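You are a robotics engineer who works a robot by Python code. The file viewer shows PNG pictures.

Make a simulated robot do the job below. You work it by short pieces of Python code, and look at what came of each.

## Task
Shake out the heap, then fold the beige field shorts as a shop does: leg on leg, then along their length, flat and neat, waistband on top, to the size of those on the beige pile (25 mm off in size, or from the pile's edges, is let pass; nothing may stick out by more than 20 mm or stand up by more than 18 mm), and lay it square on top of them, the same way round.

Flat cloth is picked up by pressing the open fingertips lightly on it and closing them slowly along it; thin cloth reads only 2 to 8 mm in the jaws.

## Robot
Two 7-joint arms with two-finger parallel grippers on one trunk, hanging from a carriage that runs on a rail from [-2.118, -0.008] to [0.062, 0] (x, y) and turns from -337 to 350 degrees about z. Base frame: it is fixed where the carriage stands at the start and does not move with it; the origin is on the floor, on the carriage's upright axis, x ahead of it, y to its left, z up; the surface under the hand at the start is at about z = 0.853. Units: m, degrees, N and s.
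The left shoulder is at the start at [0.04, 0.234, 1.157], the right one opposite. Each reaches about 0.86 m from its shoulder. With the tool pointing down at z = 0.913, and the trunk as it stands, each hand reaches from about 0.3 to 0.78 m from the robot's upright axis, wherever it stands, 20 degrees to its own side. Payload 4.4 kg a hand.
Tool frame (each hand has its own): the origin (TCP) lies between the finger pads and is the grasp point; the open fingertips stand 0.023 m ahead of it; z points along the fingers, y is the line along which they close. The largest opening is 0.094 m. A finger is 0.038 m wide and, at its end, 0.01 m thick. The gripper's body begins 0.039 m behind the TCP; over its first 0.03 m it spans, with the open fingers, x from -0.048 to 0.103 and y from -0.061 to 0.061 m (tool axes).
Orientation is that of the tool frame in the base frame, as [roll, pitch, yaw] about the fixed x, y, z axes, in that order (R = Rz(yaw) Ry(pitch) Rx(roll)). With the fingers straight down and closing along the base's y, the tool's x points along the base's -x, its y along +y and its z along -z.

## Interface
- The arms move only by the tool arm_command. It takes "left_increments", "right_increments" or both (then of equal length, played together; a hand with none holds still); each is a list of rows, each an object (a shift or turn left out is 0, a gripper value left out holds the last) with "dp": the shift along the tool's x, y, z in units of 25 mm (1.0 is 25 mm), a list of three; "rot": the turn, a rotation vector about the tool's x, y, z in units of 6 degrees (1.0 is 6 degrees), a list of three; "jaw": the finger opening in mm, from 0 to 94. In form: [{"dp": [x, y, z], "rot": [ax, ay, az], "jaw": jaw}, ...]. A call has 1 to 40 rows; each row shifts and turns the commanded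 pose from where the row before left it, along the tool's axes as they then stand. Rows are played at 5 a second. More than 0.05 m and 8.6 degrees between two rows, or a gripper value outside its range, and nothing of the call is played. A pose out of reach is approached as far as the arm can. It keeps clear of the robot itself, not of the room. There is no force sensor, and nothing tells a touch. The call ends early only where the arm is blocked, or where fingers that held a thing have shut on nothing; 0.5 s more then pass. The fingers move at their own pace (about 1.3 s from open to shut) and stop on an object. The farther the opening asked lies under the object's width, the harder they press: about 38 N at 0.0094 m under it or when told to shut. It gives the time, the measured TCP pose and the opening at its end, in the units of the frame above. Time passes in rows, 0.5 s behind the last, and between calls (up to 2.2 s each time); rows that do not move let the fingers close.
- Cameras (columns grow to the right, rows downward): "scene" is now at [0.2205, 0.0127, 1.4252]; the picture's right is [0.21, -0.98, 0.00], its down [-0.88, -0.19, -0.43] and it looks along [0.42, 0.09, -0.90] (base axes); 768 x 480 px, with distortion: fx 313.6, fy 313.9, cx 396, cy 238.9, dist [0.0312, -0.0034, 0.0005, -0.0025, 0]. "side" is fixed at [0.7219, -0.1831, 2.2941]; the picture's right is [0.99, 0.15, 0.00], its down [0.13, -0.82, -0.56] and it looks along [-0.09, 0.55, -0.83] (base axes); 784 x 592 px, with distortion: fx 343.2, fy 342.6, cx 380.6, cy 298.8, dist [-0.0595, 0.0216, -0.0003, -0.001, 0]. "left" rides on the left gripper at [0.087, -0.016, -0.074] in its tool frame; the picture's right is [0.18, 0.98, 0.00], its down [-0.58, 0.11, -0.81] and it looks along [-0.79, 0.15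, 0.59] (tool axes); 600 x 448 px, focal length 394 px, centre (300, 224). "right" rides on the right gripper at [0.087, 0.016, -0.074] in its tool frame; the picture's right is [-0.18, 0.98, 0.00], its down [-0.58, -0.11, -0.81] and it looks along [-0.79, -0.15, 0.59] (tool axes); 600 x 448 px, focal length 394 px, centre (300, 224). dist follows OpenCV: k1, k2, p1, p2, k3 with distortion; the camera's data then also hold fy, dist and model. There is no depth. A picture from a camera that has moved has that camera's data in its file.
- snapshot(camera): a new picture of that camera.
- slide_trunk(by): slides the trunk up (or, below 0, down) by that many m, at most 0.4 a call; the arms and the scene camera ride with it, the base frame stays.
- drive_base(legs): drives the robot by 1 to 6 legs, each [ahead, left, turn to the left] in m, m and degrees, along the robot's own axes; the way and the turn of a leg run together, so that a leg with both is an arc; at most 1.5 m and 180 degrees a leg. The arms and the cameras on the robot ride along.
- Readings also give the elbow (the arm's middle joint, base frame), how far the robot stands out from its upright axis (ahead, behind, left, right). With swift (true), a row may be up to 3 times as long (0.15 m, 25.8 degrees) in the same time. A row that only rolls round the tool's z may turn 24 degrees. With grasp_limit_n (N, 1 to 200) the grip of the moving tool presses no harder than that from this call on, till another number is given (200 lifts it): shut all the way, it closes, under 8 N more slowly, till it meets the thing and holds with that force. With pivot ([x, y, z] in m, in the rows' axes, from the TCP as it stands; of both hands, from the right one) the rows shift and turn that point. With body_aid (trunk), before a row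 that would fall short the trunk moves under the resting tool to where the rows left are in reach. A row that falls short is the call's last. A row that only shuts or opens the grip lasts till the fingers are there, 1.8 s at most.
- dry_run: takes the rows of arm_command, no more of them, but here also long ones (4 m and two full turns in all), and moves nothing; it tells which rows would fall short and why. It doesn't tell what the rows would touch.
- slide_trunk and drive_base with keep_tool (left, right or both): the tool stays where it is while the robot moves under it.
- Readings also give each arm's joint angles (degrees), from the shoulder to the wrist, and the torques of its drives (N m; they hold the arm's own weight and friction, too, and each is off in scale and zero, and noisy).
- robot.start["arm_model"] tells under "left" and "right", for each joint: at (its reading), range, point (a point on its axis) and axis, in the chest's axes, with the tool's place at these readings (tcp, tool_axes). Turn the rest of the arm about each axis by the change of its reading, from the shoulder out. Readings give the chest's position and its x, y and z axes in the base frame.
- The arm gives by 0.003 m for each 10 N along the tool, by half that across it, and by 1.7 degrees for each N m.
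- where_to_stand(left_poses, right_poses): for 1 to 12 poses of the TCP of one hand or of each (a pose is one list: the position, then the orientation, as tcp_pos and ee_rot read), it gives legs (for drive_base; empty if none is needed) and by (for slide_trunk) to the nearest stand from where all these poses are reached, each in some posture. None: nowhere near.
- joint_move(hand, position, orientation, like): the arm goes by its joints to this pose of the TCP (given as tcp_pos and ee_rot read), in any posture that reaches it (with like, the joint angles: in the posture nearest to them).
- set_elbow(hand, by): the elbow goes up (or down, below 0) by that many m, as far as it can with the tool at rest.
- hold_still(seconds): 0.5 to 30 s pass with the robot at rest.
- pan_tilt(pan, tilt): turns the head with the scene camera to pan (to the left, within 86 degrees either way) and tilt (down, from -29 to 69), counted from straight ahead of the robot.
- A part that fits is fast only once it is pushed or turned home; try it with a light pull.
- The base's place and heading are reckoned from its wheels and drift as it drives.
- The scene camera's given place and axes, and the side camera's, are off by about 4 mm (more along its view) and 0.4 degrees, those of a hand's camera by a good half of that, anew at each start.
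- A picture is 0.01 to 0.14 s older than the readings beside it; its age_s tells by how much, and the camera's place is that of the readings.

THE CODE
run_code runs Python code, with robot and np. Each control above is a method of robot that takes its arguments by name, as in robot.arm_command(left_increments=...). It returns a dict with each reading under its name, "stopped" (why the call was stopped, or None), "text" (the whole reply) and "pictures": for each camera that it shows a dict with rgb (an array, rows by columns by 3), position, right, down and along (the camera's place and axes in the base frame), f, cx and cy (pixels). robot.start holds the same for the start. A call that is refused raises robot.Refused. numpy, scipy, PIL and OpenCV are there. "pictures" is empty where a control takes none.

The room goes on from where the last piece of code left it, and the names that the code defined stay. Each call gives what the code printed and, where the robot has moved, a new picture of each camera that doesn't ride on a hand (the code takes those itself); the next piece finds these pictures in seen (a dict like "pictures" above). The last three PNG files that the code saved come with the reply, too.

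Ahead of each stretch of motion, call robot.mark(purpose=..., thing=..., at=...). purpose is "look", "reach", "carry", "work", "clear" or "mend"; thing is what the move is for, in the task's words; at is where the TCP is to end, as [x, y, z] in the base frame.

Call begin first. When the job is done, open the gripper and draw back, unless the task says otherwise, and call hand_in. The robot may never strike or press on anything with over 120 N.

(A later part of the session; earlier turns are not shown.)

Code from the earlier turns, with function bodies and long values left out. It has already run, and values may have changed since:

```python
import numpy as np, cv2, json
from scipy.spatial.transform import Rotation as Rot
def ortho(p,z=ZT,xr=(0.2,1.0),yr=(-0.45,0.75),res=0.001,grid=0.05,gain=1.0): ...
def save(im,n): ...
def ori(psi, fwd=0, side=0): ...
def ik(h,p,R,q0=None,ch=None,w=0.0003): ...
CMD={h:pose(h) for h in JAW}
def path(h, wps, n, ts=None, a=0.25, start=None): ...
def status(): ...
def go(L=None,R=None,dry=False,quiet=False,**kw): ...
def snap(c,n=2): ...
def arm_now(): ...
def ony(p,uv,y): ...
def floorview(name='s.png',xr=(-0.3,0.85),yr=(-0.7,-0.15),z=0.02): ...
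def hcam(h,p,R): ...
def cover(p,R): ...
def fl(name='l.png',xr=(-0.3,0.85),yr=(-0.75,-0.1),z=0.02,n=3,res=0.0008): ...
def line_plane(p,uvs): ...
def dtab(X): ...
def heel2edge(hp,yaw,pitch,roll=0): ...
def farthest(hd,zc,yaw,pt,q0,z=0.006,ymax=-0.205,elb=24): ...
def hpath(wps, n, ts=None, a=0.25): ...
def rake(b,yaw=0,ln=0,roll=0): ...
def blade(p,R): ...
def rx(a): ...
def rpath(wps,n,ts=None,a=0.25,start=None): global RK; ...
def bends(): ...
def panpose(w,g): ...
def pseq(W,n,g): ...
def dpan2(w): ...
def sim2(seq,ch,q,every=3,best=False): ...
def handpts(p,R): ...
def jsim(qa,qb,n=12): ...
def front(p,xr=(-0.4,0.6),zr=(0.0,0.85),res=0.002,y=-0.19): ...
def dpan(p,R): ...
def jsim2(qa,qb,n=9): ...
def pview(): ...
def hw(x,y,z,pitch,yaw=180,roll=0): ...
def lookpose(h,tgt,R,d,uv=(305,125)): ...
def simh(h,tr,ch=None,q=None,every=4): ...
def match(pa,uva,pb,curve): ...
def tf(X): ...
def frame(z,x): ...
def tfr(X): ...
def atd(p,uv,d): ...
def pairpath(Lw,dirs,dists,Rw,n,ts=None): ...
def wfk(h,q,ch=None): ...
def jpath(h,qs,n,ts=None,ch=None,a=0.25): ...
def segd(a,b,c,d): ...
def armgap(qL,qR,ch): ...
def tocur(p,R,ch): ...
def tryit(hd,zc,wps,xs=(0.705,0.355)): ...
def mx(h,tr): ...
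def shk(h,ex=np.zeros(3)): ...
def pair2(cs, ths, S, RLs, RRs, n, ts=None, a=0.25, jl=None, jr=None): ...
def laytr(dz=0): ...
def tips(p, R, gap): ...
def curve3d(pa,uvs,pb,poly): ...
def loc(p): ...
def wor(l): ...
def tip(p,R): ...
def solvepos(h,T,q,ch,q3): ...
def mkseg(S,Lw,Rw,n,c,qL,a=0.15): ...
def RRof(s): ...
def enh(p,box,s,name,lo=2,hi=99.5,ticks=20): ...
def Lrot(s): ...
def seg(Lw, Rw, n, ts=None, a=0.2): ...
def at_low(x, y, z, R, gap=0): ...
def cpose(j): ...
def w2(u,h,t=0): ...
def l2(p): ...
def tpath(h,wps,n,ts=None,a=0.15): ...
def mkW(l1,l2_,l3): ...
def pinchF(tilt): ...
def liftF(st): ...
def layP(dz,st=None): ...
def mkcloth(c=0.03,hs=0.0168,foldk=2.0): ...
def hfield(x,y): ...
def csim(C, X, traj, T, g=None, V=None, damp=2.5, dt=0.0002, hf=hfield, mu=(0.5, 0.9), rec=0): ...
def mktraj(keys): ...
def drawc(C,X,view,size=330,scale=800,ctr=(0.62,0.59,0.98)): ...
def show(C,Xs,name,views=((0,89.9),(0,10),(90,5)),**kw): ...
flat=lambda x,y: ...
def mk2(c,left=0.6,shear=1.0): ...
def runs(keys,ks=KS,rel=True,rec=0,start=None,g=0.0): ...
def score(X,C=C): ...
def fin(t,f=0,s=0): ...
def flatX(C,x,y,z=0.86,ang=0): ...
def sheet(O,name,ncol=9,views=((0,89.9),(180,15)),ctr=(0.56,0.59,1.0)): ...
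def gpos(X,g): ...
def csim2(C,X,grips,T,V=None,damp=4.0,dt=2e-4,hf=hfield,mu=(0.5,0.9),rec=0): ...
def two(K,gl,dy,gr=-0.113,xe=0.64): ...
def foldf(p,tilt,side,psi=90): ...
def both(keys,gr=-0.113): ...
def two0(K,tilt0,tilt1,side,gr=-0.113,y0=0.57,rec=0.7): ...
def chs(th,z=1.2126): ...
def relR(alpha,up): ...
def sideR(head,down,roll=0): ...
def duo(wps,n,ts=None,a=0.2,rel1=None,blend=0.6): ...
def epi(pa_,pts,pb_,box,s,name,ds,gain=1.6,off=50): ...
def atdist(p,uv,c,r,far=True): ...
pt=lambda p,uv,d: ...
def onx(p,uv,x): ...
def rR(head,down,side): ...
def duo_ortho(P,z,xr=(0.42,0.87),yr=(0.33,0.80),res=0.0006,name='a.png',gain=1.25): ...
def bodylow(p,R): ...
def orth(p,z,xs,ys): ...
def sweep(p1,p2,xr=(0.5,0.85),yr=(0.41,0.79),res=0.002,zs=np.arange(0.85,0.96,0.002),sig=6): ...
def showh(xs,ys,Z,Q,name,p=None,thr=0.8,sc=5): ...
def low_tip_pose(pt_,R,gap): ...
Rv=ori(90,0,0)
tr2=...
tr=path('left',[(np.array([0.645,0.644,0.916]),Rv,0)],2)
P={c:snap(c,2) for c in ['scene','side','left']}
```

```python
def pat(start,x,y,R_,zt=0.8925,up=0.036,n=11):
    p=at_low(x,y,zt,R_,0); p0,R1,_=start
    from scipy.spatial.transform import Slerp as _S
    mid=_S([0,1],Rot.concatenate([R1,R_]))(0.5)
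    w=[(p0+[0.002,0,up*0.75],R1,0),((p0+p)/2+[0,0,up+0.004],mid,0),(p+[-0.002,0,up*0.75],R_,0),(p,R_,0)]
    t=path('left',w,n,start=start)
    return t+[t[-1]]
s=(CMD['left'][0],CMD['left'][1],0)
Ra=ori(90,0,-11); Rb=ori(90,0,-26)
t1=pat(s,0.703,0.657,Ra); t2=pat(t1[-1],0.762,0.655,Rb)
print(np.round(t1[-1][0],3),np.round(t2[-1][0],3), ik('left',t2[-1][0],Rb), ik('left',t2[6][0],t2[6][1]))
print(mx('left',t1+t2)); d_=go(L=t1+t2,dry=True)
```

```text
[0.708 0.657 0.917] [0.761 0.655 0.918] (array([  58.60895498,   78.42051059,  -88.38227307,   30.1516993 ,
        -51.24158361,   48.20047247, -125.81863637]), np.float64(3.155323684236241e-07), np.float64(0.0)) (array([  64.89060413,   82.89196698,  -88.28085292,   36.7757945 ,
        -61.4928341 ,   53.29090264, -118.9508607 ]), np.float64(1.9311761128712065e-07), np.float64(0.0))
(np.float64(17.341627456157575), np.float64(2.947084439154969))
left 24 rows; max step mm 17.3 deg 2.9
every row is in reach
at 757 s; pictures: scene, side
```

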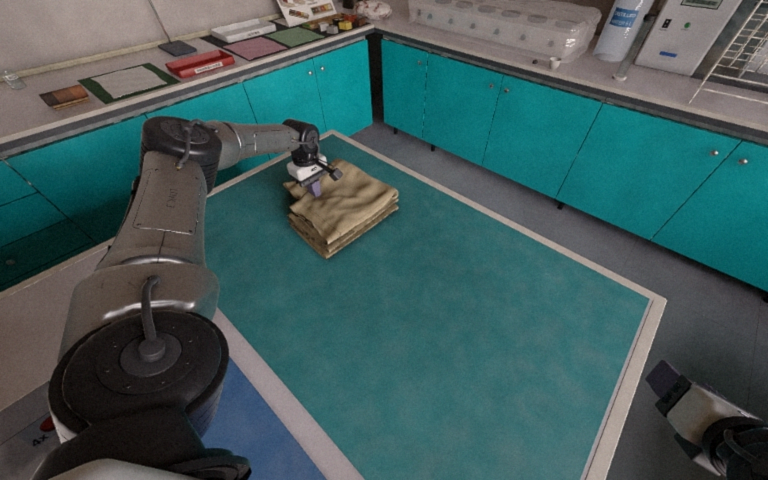

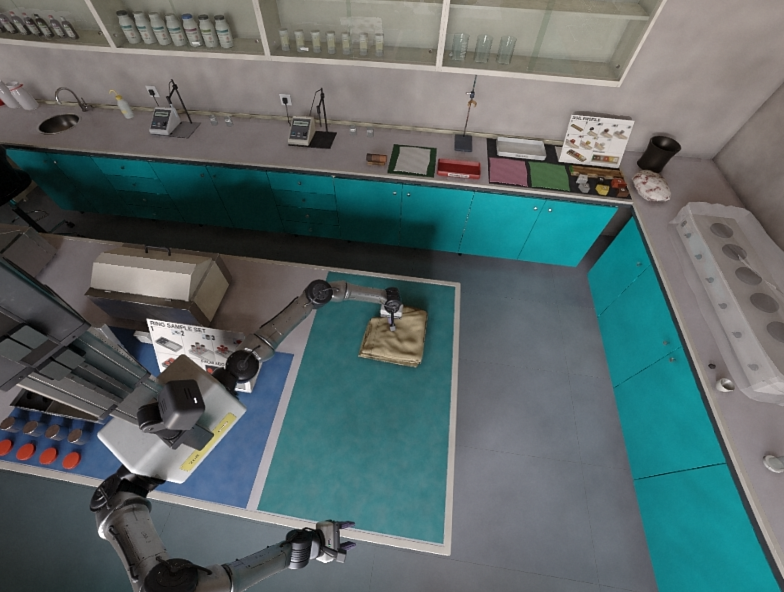

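```python
robot.mark(purpose='work',thing='press the left edge of the beige field shorts flat',at=[float(v) for v in t2[-1][0]])
r=go(L=t1+t2)
P={c:snap(c,2) for c in ['scene','side','left']}
save(P['left']['rgb'],'l.png')
enh(P['scene'],(265,135,415,275),7,'s.png',ticks=10)
```

```text
left [0.7611 0.6557 0.9191] err [0.2 0.7 1.5] mm 0.3 deg; grip 0.0 q [56.6, 78.3, -84.3, 30.0, -53.7, 48.9, -125.0] tq [8.99, 13.26, 2.03, -1.49, 0.11, -0.44, 0.19] elbow [0.427, 0.486, 1.159]
right [ 0.6238 -0.217   1.0401] err [0.5 0.7 0.2] mm 0.0 deg; grip 0.0448 q [119.3, 2.8, -146.4, 96.2, -11.3, -14.3, -16.3] tq [18.8, 1.17, 5.53, -4.74, -0.26, -0.36, -0.17] elbow [0.305, -0.373, 1.375]
t 761.5 chest [0.0592, 0.0007, 1.2145] [0.054, -0.0007, -24.9] stopped None
at 762 s; pictures: scene, side, l.png, s.png
```

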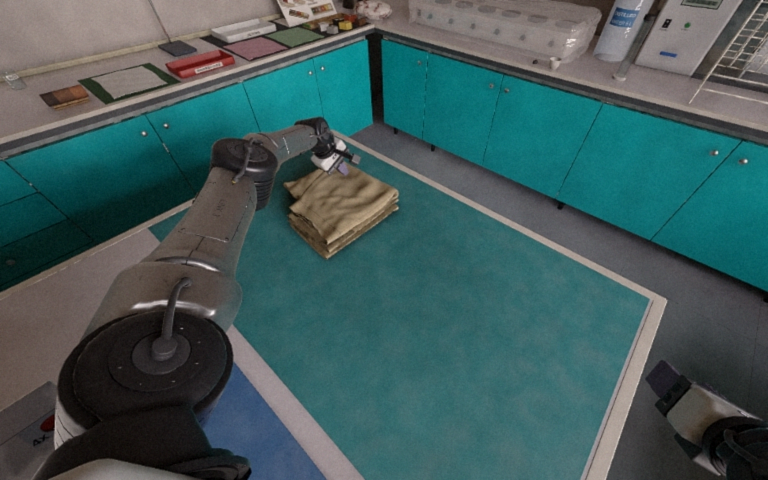

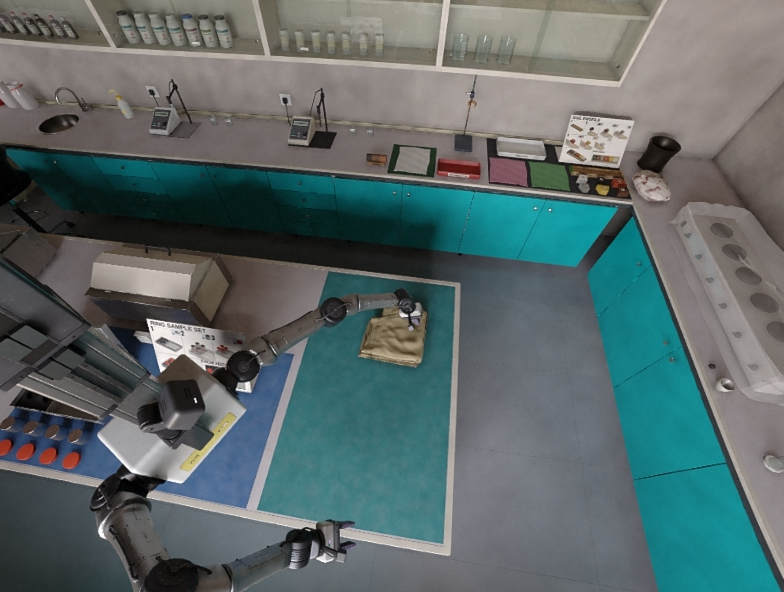

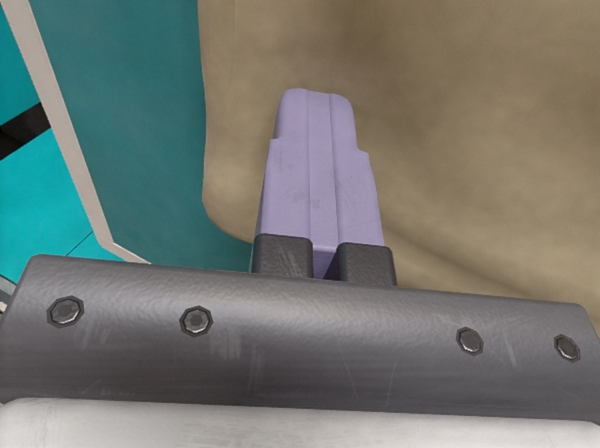

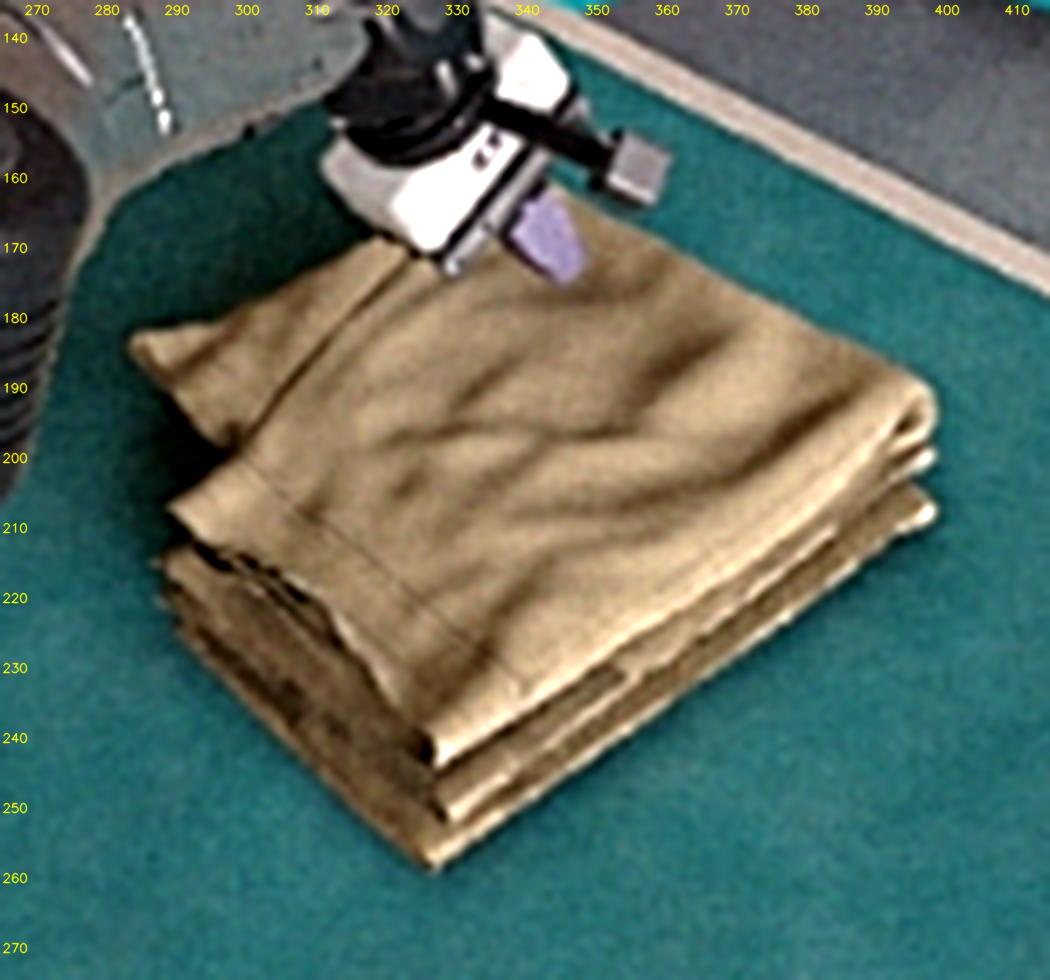

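```python
s=(CMD['left'][0],CMD['left'][1],0)
Ra=ori(90,0,-14); Rb=ori(90,0,-6)
t1=pat(s,0.772,0.553,Ra,zt=0.893,up=0.04,n=12); t2=pat(t1[-1],0.770,0.478,Rb,zt=0.8945,up=0.04,n=11)
print(np.round(t1[-1][0],3),np.round(t2[-1][0],3), ik('left',t1[-1][0],Ra), ik('left',t2[-1][0],Rb))
print(mx('left',t1+t2)); d_=go(L=t1+t2,dry=True)
if 'every row' in str(d_):
    robot.mark(purpose='work',thing='press the far fold of the beige field shorts flat',at=[float(v) for v in t2[-1][0]])
    r=go(L=t1+t2)
    P={c:snap(c,2) for c in ['scene','side','left']}
    save(P['left']['rgb'],'l.png')
    enh(P['scene'],(265,135,415,275),7,'s.png',ticks=10)
```

```text
[0.776 0.553 0.918] [0.778 0.478 0.918] (array([ 67.83650541,  78.52250166, -90.04442368,  48.40348323,
       -76.30006043,  57.07429972, -98.21292052]), np.float64(1.972963518215402e-07), np.float64(0.0)) (array([  78.41529177,   75.59732093, -100.74943827,   56.34987231,
        -80.30884855,   64.23002333,  -85.78448415]), np.float64(2.6545021820567033e-07), np.float64(0.0))
(np.float64(22.003566030487217), np.float64(2.088036864612858))
left 25 rows; max step mm 22.0 deg 2.1
every row is in reach
left [0.7784 0.4775 0.9204] err [ 0.9 -0.5  2. ] mm 0.1 deg; grip 0.0 q [72.7, 75.8, -91.9, 56.4, -83.4, 66.2, -85.4] tq [11.85, 8.19, 4.92, -0.1, 0.02, -0.17, 0.15] elbow [0.448, 0.47, 1.177]
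right [ 0.6241 -0.2174  1.0403] err [0.8 0.3 0.4] mm 0.1 deg; grip 0.0448 q [119.3, 2.8, -146.4, 96.2, -11.3, -14.3, -16.3] tq [19.12, 1.23, 5.6, -4.77, -0.26, -0.29, -0.17] elbow [0.305, -0.373, 1.375]
t 766.6 chest [0.0595, 0.0004, 1.2143] [0.0541, -0.0007, -24.9] stopped None
at 767 s; pictures: scene, side, l.png, s.png
```

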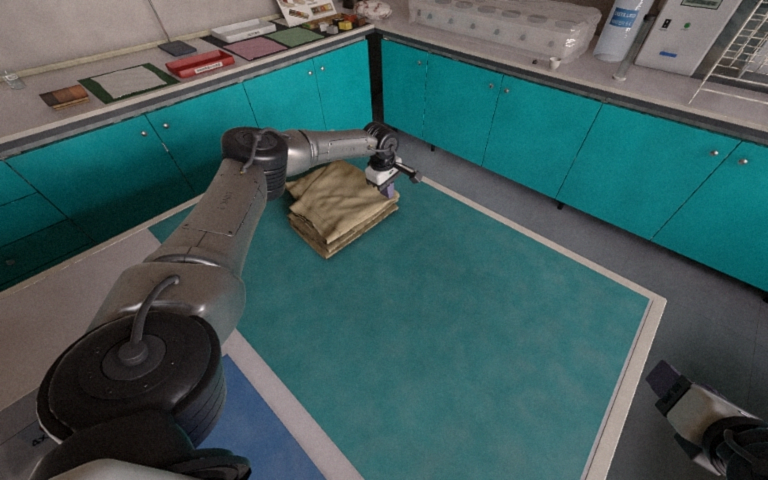

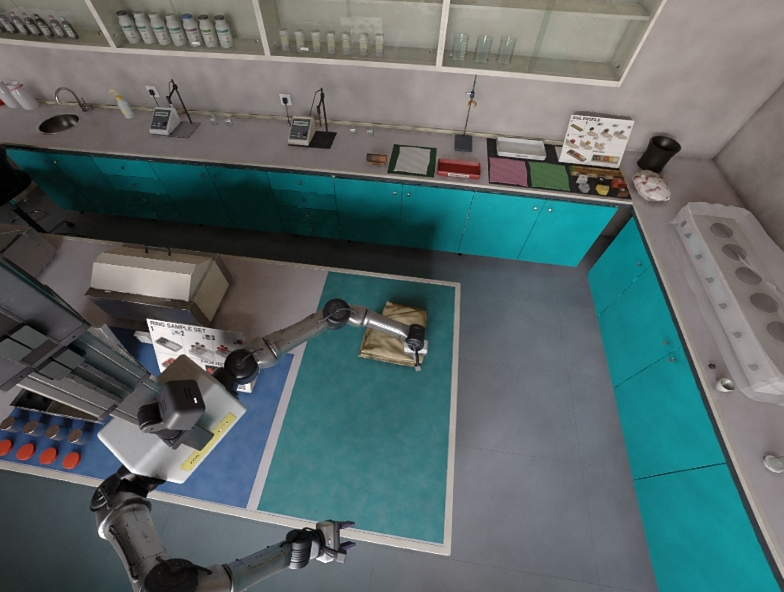

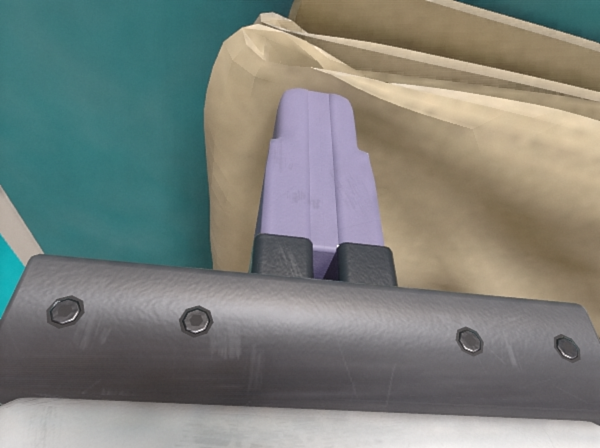

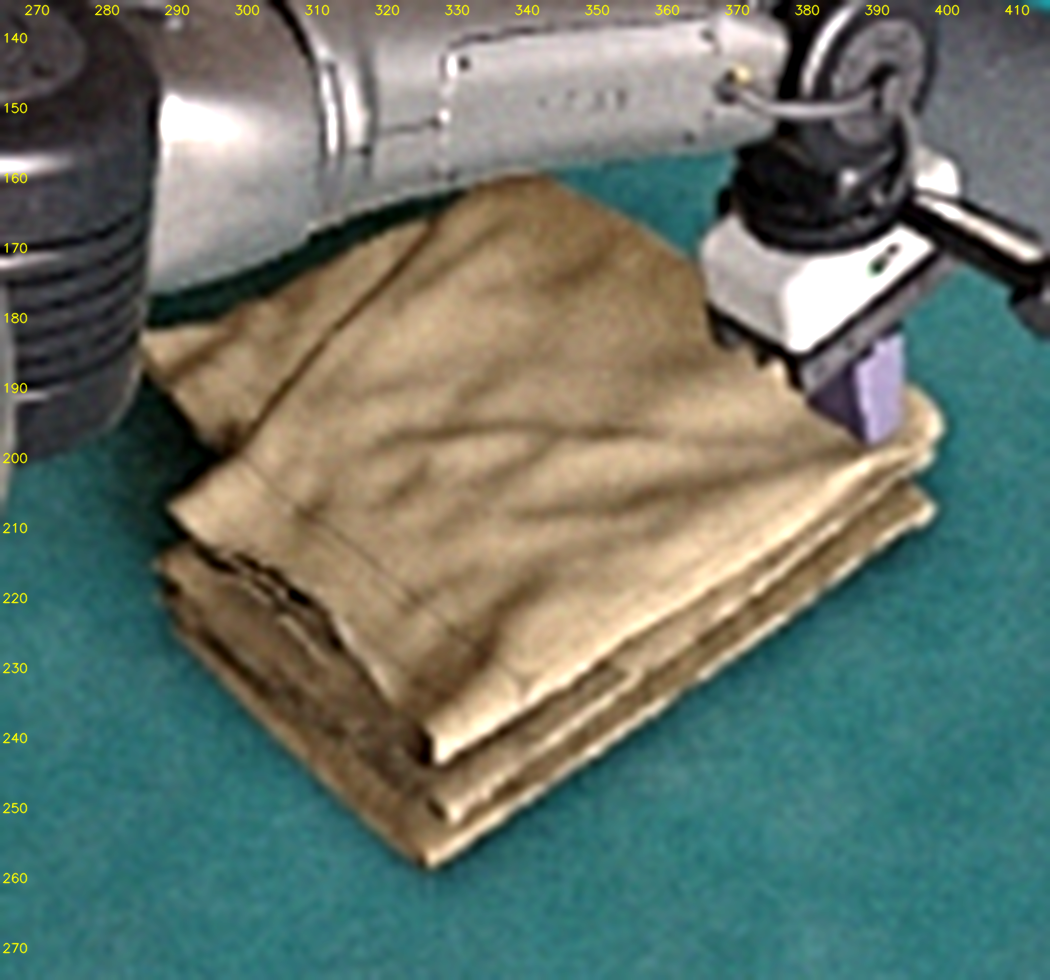

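```python
s=(CMD['left'][0],CMD['left'][1],0)
Ra=ori(90,0,-1)
t1=pat(s,0.690,0.476,Ra,zt=0.893,up=0.038,n=11); t2=pat(t1[-1],0.618,0.476,Ra,zt=0.8925,up=0.038,n=11)
pe=t2[-1][0]
t3=path('left',[(pe+[0,0.002,0.04],Rv,0),(np.array([0.56,0.55,1.02]),Rv,20),(np.array([0.49,0.64,1.04]),Rv,50)],12,start=t2[-1])
t3=[(p,R_,(0 if i<4 else 50)) for i,(p,R_,j) in enumerate(t3)]
print(np.round(t1[-1][0],3),np.round(t2[-1][0],3))
print(mx('left',t1+t2+t3)); d_=go(L=t1+t2+t3,dry=True,quiet=True)
robot.mark(purpose='work',thing='press the right edge of the beige field shorts flat',at=[float(v) for v in t2[-1][0]])
r=go(L=t1+t2)
if r['stopped'] is None:
    robot.mark(purpose='clear',thing='beige field shorts',at=[0.49,0.64,1.04])
    r=go(L=t3)
P={c:snap(c,4) for c in ['scene','side']}
enh(P['scene'],(265,135,415,275),7,'s.png',ticks=10)
duo_ortho(P,0.903,name='b.png')
xs,ys,Z,Q=sweep(P['scene'],P['side'],sig=6)
showh(xs,ys,Z,Q,'a.png',P['scene'])
```

```text
[0.7   0.476 0.916] [0.628 0.476 0.916]
(np.float64(35.96089208355263), np.float64(1.0154853729565236))
left 36 rows; max step mm 36.0 deg 1.0
every row is in reach
left [0.6273 0.476  0.9167] err [-0.3  0.   1. ] mm 0.1 deg; grip 0.0 q [73.9, 97.3, -98.7, 92.3, -89.2, 64.2, -70.4] tq [5.59, 7.5, 6.13, 0.27, -0.14, -0.27, 0.11] elbow [0.335, 0.544, 1.215]
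right [ 0.6236 -0.2175  1.0402] err [0.3 0.2 0.3] mm 0.1 deg; grip 0.0448 q [119.3, 2.9, -146.4, 96.2, -11.2, -14.3, -16.4] tq [19.02, 0.63, 5.38, -4.85, -0.25, -0.29, -0.19] elbow [0.305, -0.373, 1.375]
t 771.5 chest [0.0591, 0.0004, 1.2143] [0.054, -0.0007, -24.9] stopped None
left [0.4895 0.6392 1.0396] err [-0.5 -0.8 -0.4] mm 0.2 deg; grip 0.05 q [80.6, 123.1, -89.8, 92.0, -85.3, 82.1, -96.7] tq [-3.29, 4.44, 8.52, -0.34, 0.08, -0.25, 0.09] elbow [0.172, 0.57, 1.244]
right [ 0.6235 -0.2176  1.0401] err [0.2 0.1 0.2] mm 0.0 deg; grip 0.0448 q [119.3, 2.9, -146.4, 96.2, -11.2, -14.3, -16.4] tq [19.18, 0.75, 5.42, -4.81, -0.2, -0.31, -0.2] elbow [0.305, -0.373, 1.375]
t 774.4 chest [0.059, 0.0003, 1.2144] [0.0541, -0.0007, -24.9] stopped None
at 774 s; pictures: scene, side, s.png, b.png, a.png
```

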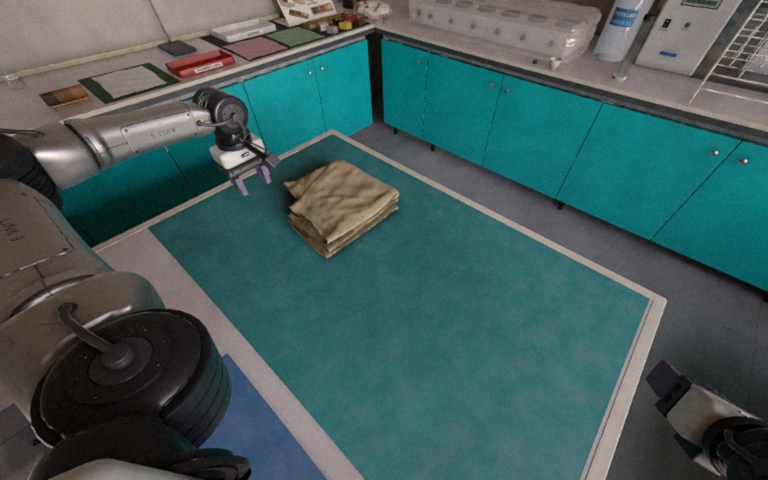

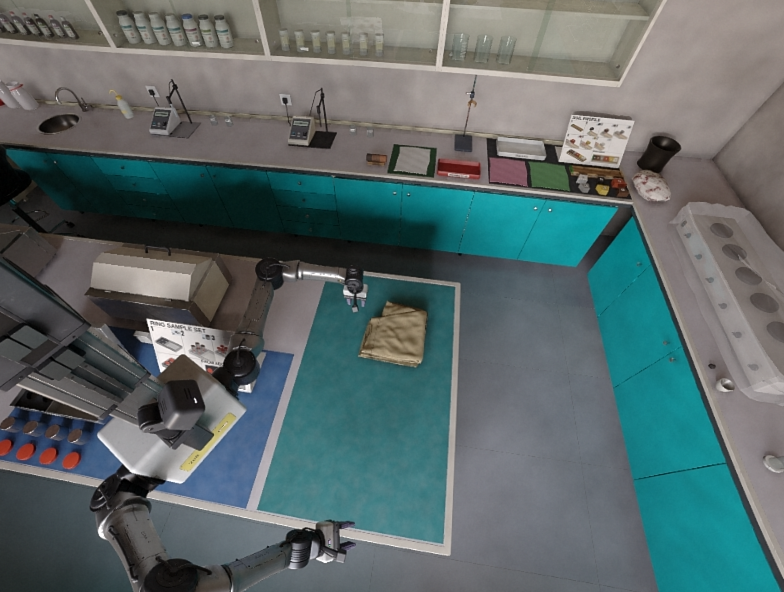

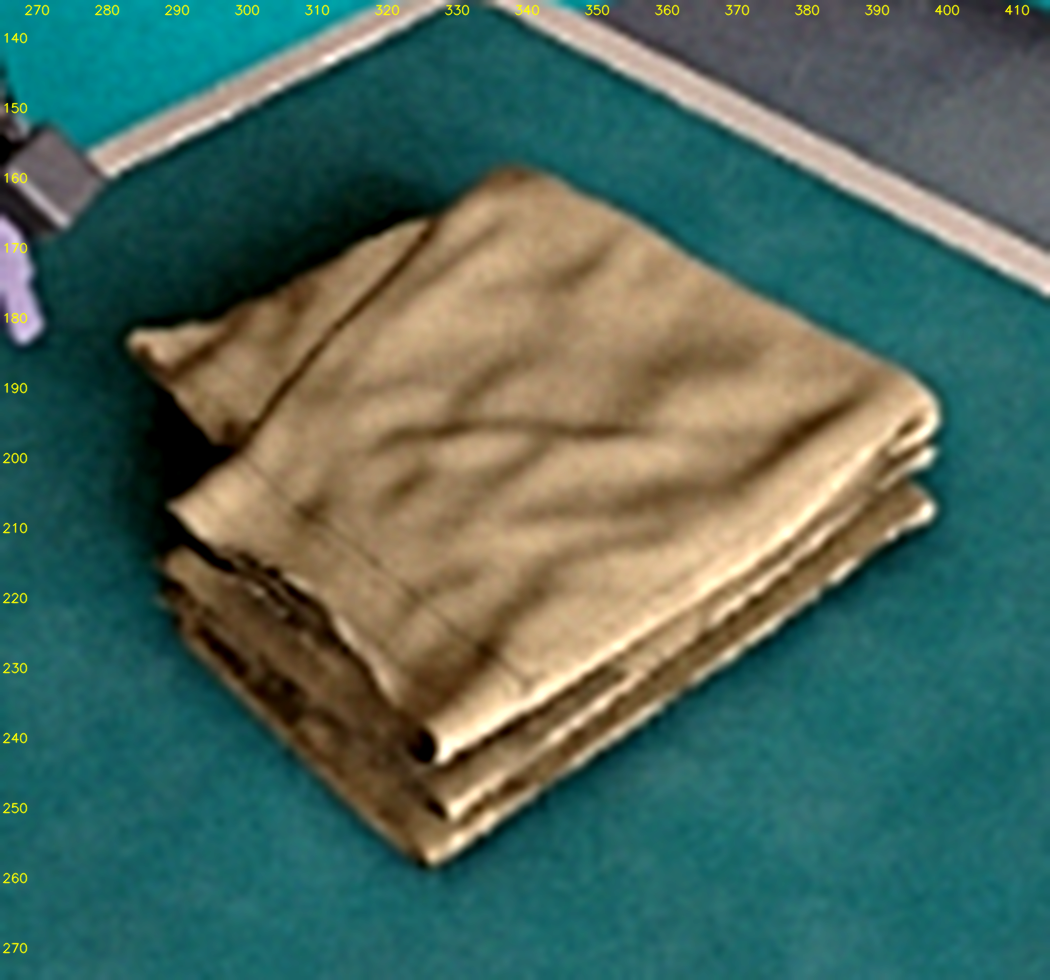

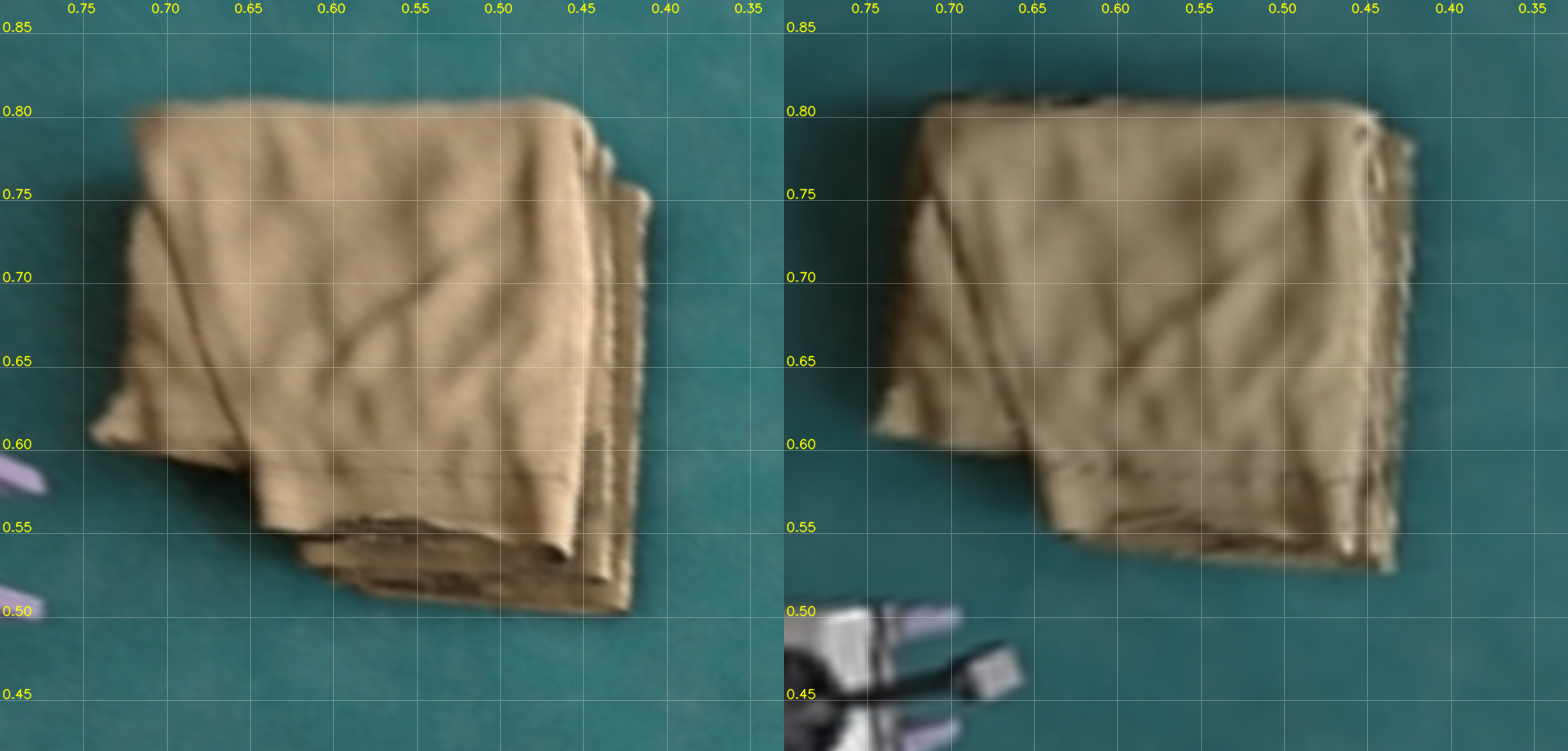

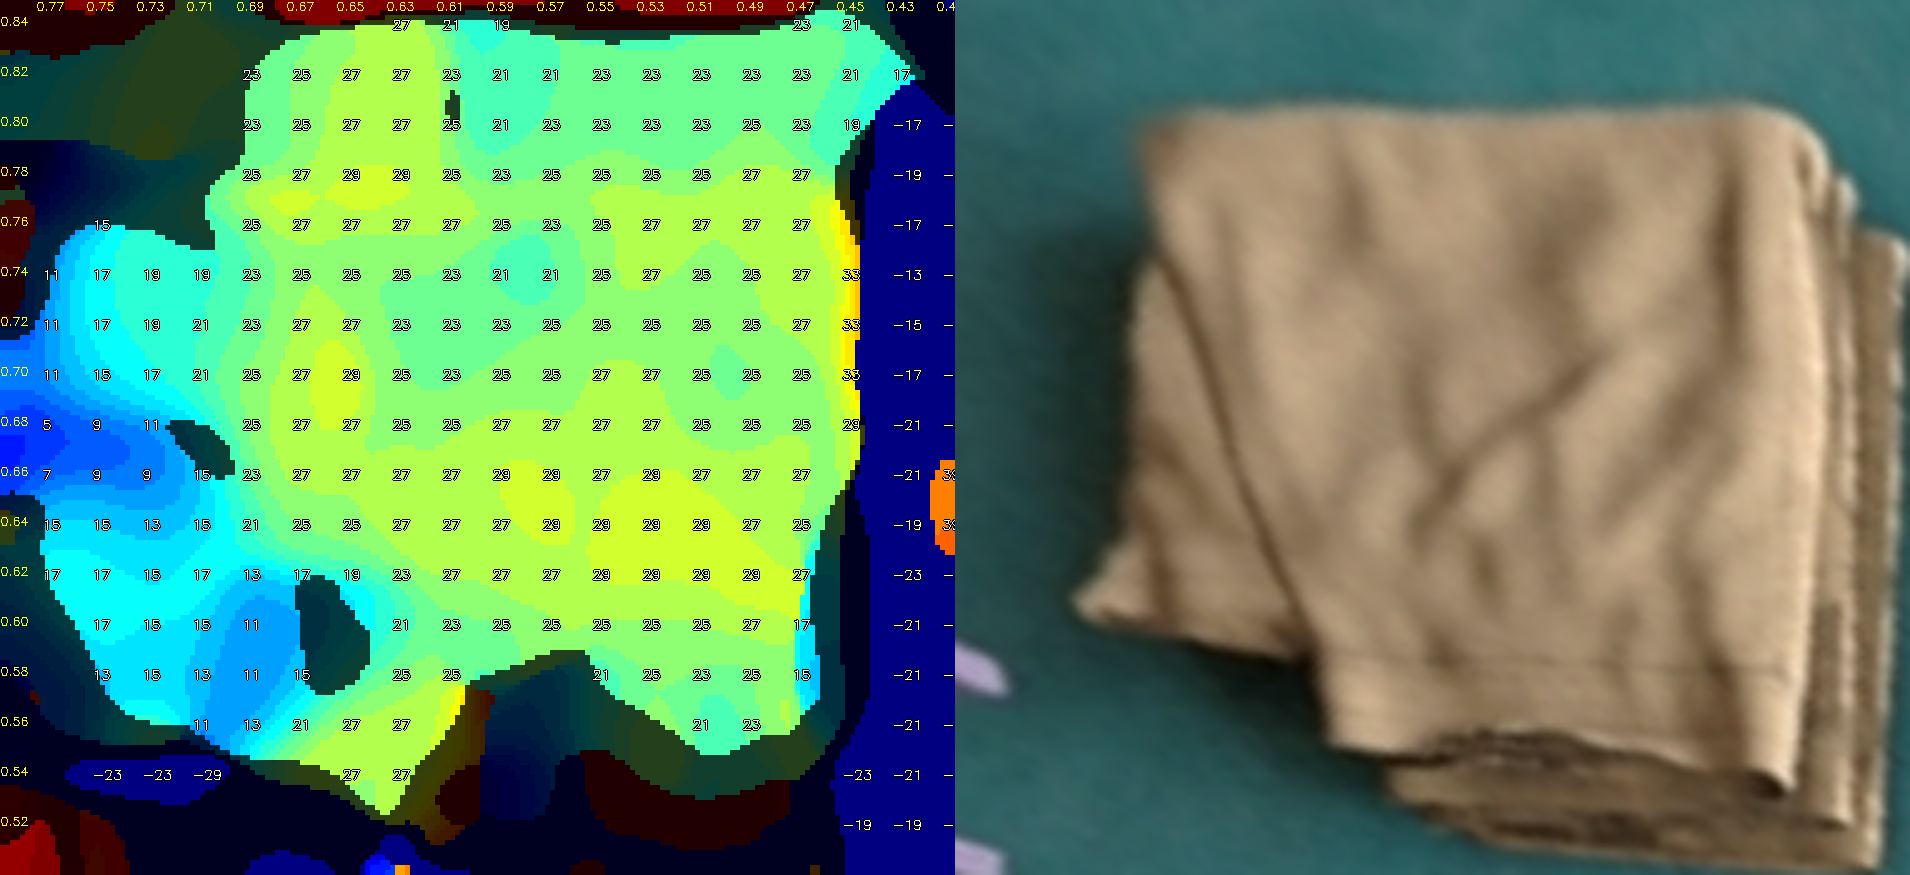

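```python
import cv2
from PIL import Image
st=robot.start['pictures']
print(st.keys(), [k for k in st['side'].keys()])
kw=dict(xr=(0.48,0.86),yr=(0.40,0.81),res=0.0005,gain=1.4)
p0=dict(P['side']); p0['rgb']=st['side']['rgb']
o0=np.array(ortho(p0,z=0.881,**kw)); o1=np.array(ortho(P['side'],z=0.896,**kw))
print(o0.shape)
def mask(o):
    o=cv2.GaussianBlur(o.astype(np.float32),(0,0),2)
    m=(o[...,0]>o[...,1]*0.98).astype(np.uint8)
    m=cv2.morphologyEx(m,cv2.MORPH_OPEN,np.ones((7,7),np.uint8))
    n,l,s,c=cv2.connectedComponentsWithStats(m); k=1+np.argmax(s[1:,4]); return (l==k).astype(np.uint8)
m0=mask(np.array(ortho(p0,z=0.881,grid=10,**kw))); m1=mask(np.array(ortho(P['side'],z=0.896,grid=10,**kw)))
c0,_=cv2.findContours(m0,cv2.RETR_EXTERNAL,cv2.CHAIN_APPROX_NONE)
a=o0.copy(); b=o1.copy()
cv2.drawContours(a,c0,-1,(255,0,0),1); cv2.drawContours(b,c0,-1,(255,0,0),1)
Image.fromarray(np.hstack([a,b]).astype(np.uint8)).save('a.png')
for x in [0.56,0.58,0.615,0.63,0.66,0.70,0.74,0.78,0.795]:
    i=int((0.86-x)/0.0005)
    f=lambda m:(round(0.81-np.where(m[i])[0].min()*0.0005,3)) if m[i].any() else None
    print(x,'left edge pile',f(m0),'bundle',f(m1))
```

```text
dict_keys(['scene', 'right', 'left', 'side']) ['position', 'right', 'down', 'along', 'f', 'cx', 'cy', 'fy', 'dist', 'model', 'age_s', 'rgb']
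(760, 820, 3)
0.56 left edge pile 0.644 bundle 0.647
0.58 left edge pile 0.649 bundle 0.653
0.615 left edge pile 0.738 bundle 0.747
0.63 left edge pile 0.754 bundle 0.746
0.66 left edge pile 0.755 bundle 0.745
0.7 left edge pile 0.752 bundle 0.74
0.74 left edge pile 0.747 bundle 0.736
0.78 left edge pile 0.738 bundle 0.73
0.795 left edge pile 0.731 bundle 0.724
at 774 s; pictures: a.png
```

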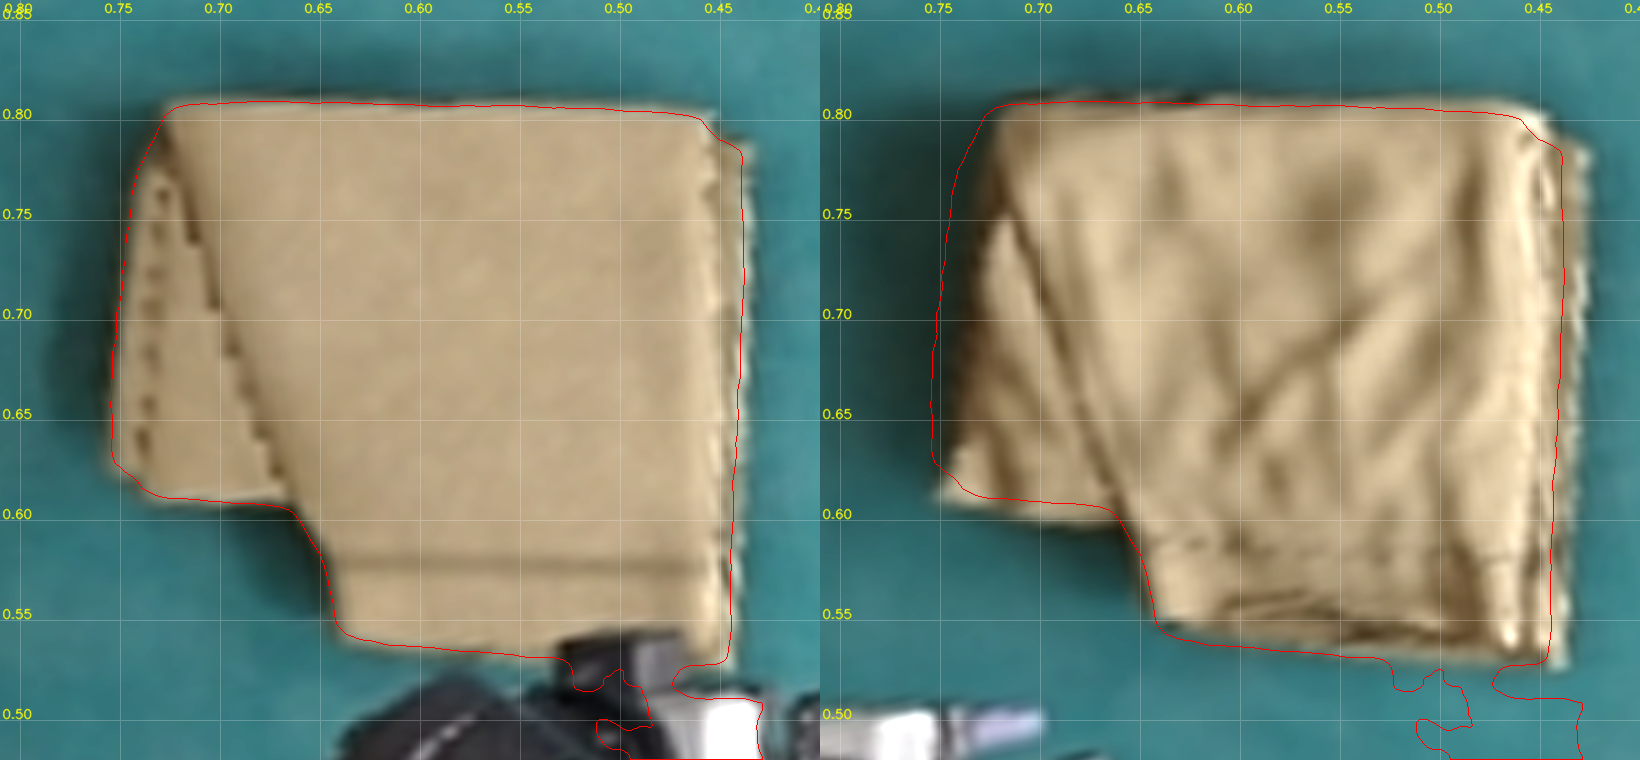

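```python
a=st['side']['rgb'].astype(np.uint8); b=np.array(P['side']['rgb']).astype(np.uint8)
box=(slice(200,560),slice(0,480))
o=np.hstack([a[box],b[box]])
Image.fromarray(cv2.resize(o,None,fx=2,fy=2,interpolation=cv2.INTER_CUBIC)).save('a.png')
status()
```

```text
left [0.4895 0.6392 1.0396] err [-0.5 -0.8 -0.4] mm 0.2 deg; grip 0.05 q [80.6, 123.1, -89.8, 92.0, -85.3, 82.1, -96.7] tq [-3.29, 4.44, 8.52, -0.34, 0.08, -0.25, 0.09] elbow [0.172, 0.57, 1.244]
right [ 0.6235 -0.2176  1.0401] err [0.2 0.1 0.2] mm 0.0 deg; grip 0.0448 q [119.3, 2.9, -146.4, 96.2, -11.2, -14.3, -16.4] tq [19.18, 0.75, 5.42, -4.81, -0.2, -0.31, -0.2] elbow [0.305, -0.373, 1.375]
t 774.4 chest [0.059, 0.0003, 1.2144] [0.0541, -0.0007, -24.9] stopped None
at 774 s; pictures: a.png
```

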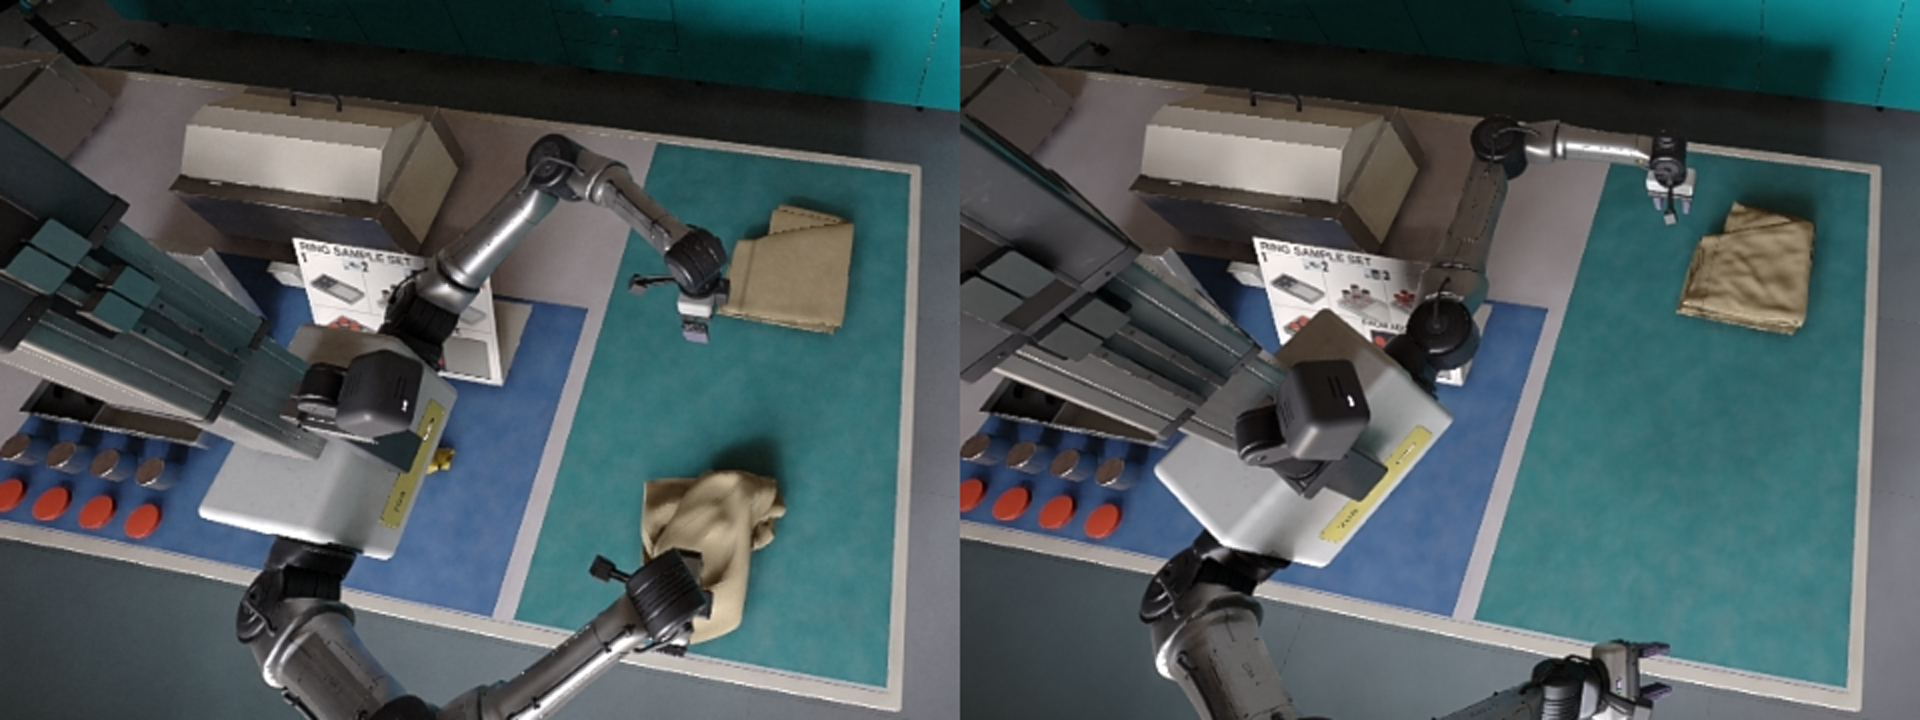

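Request:
hand_in()

```text
Handed in.
```

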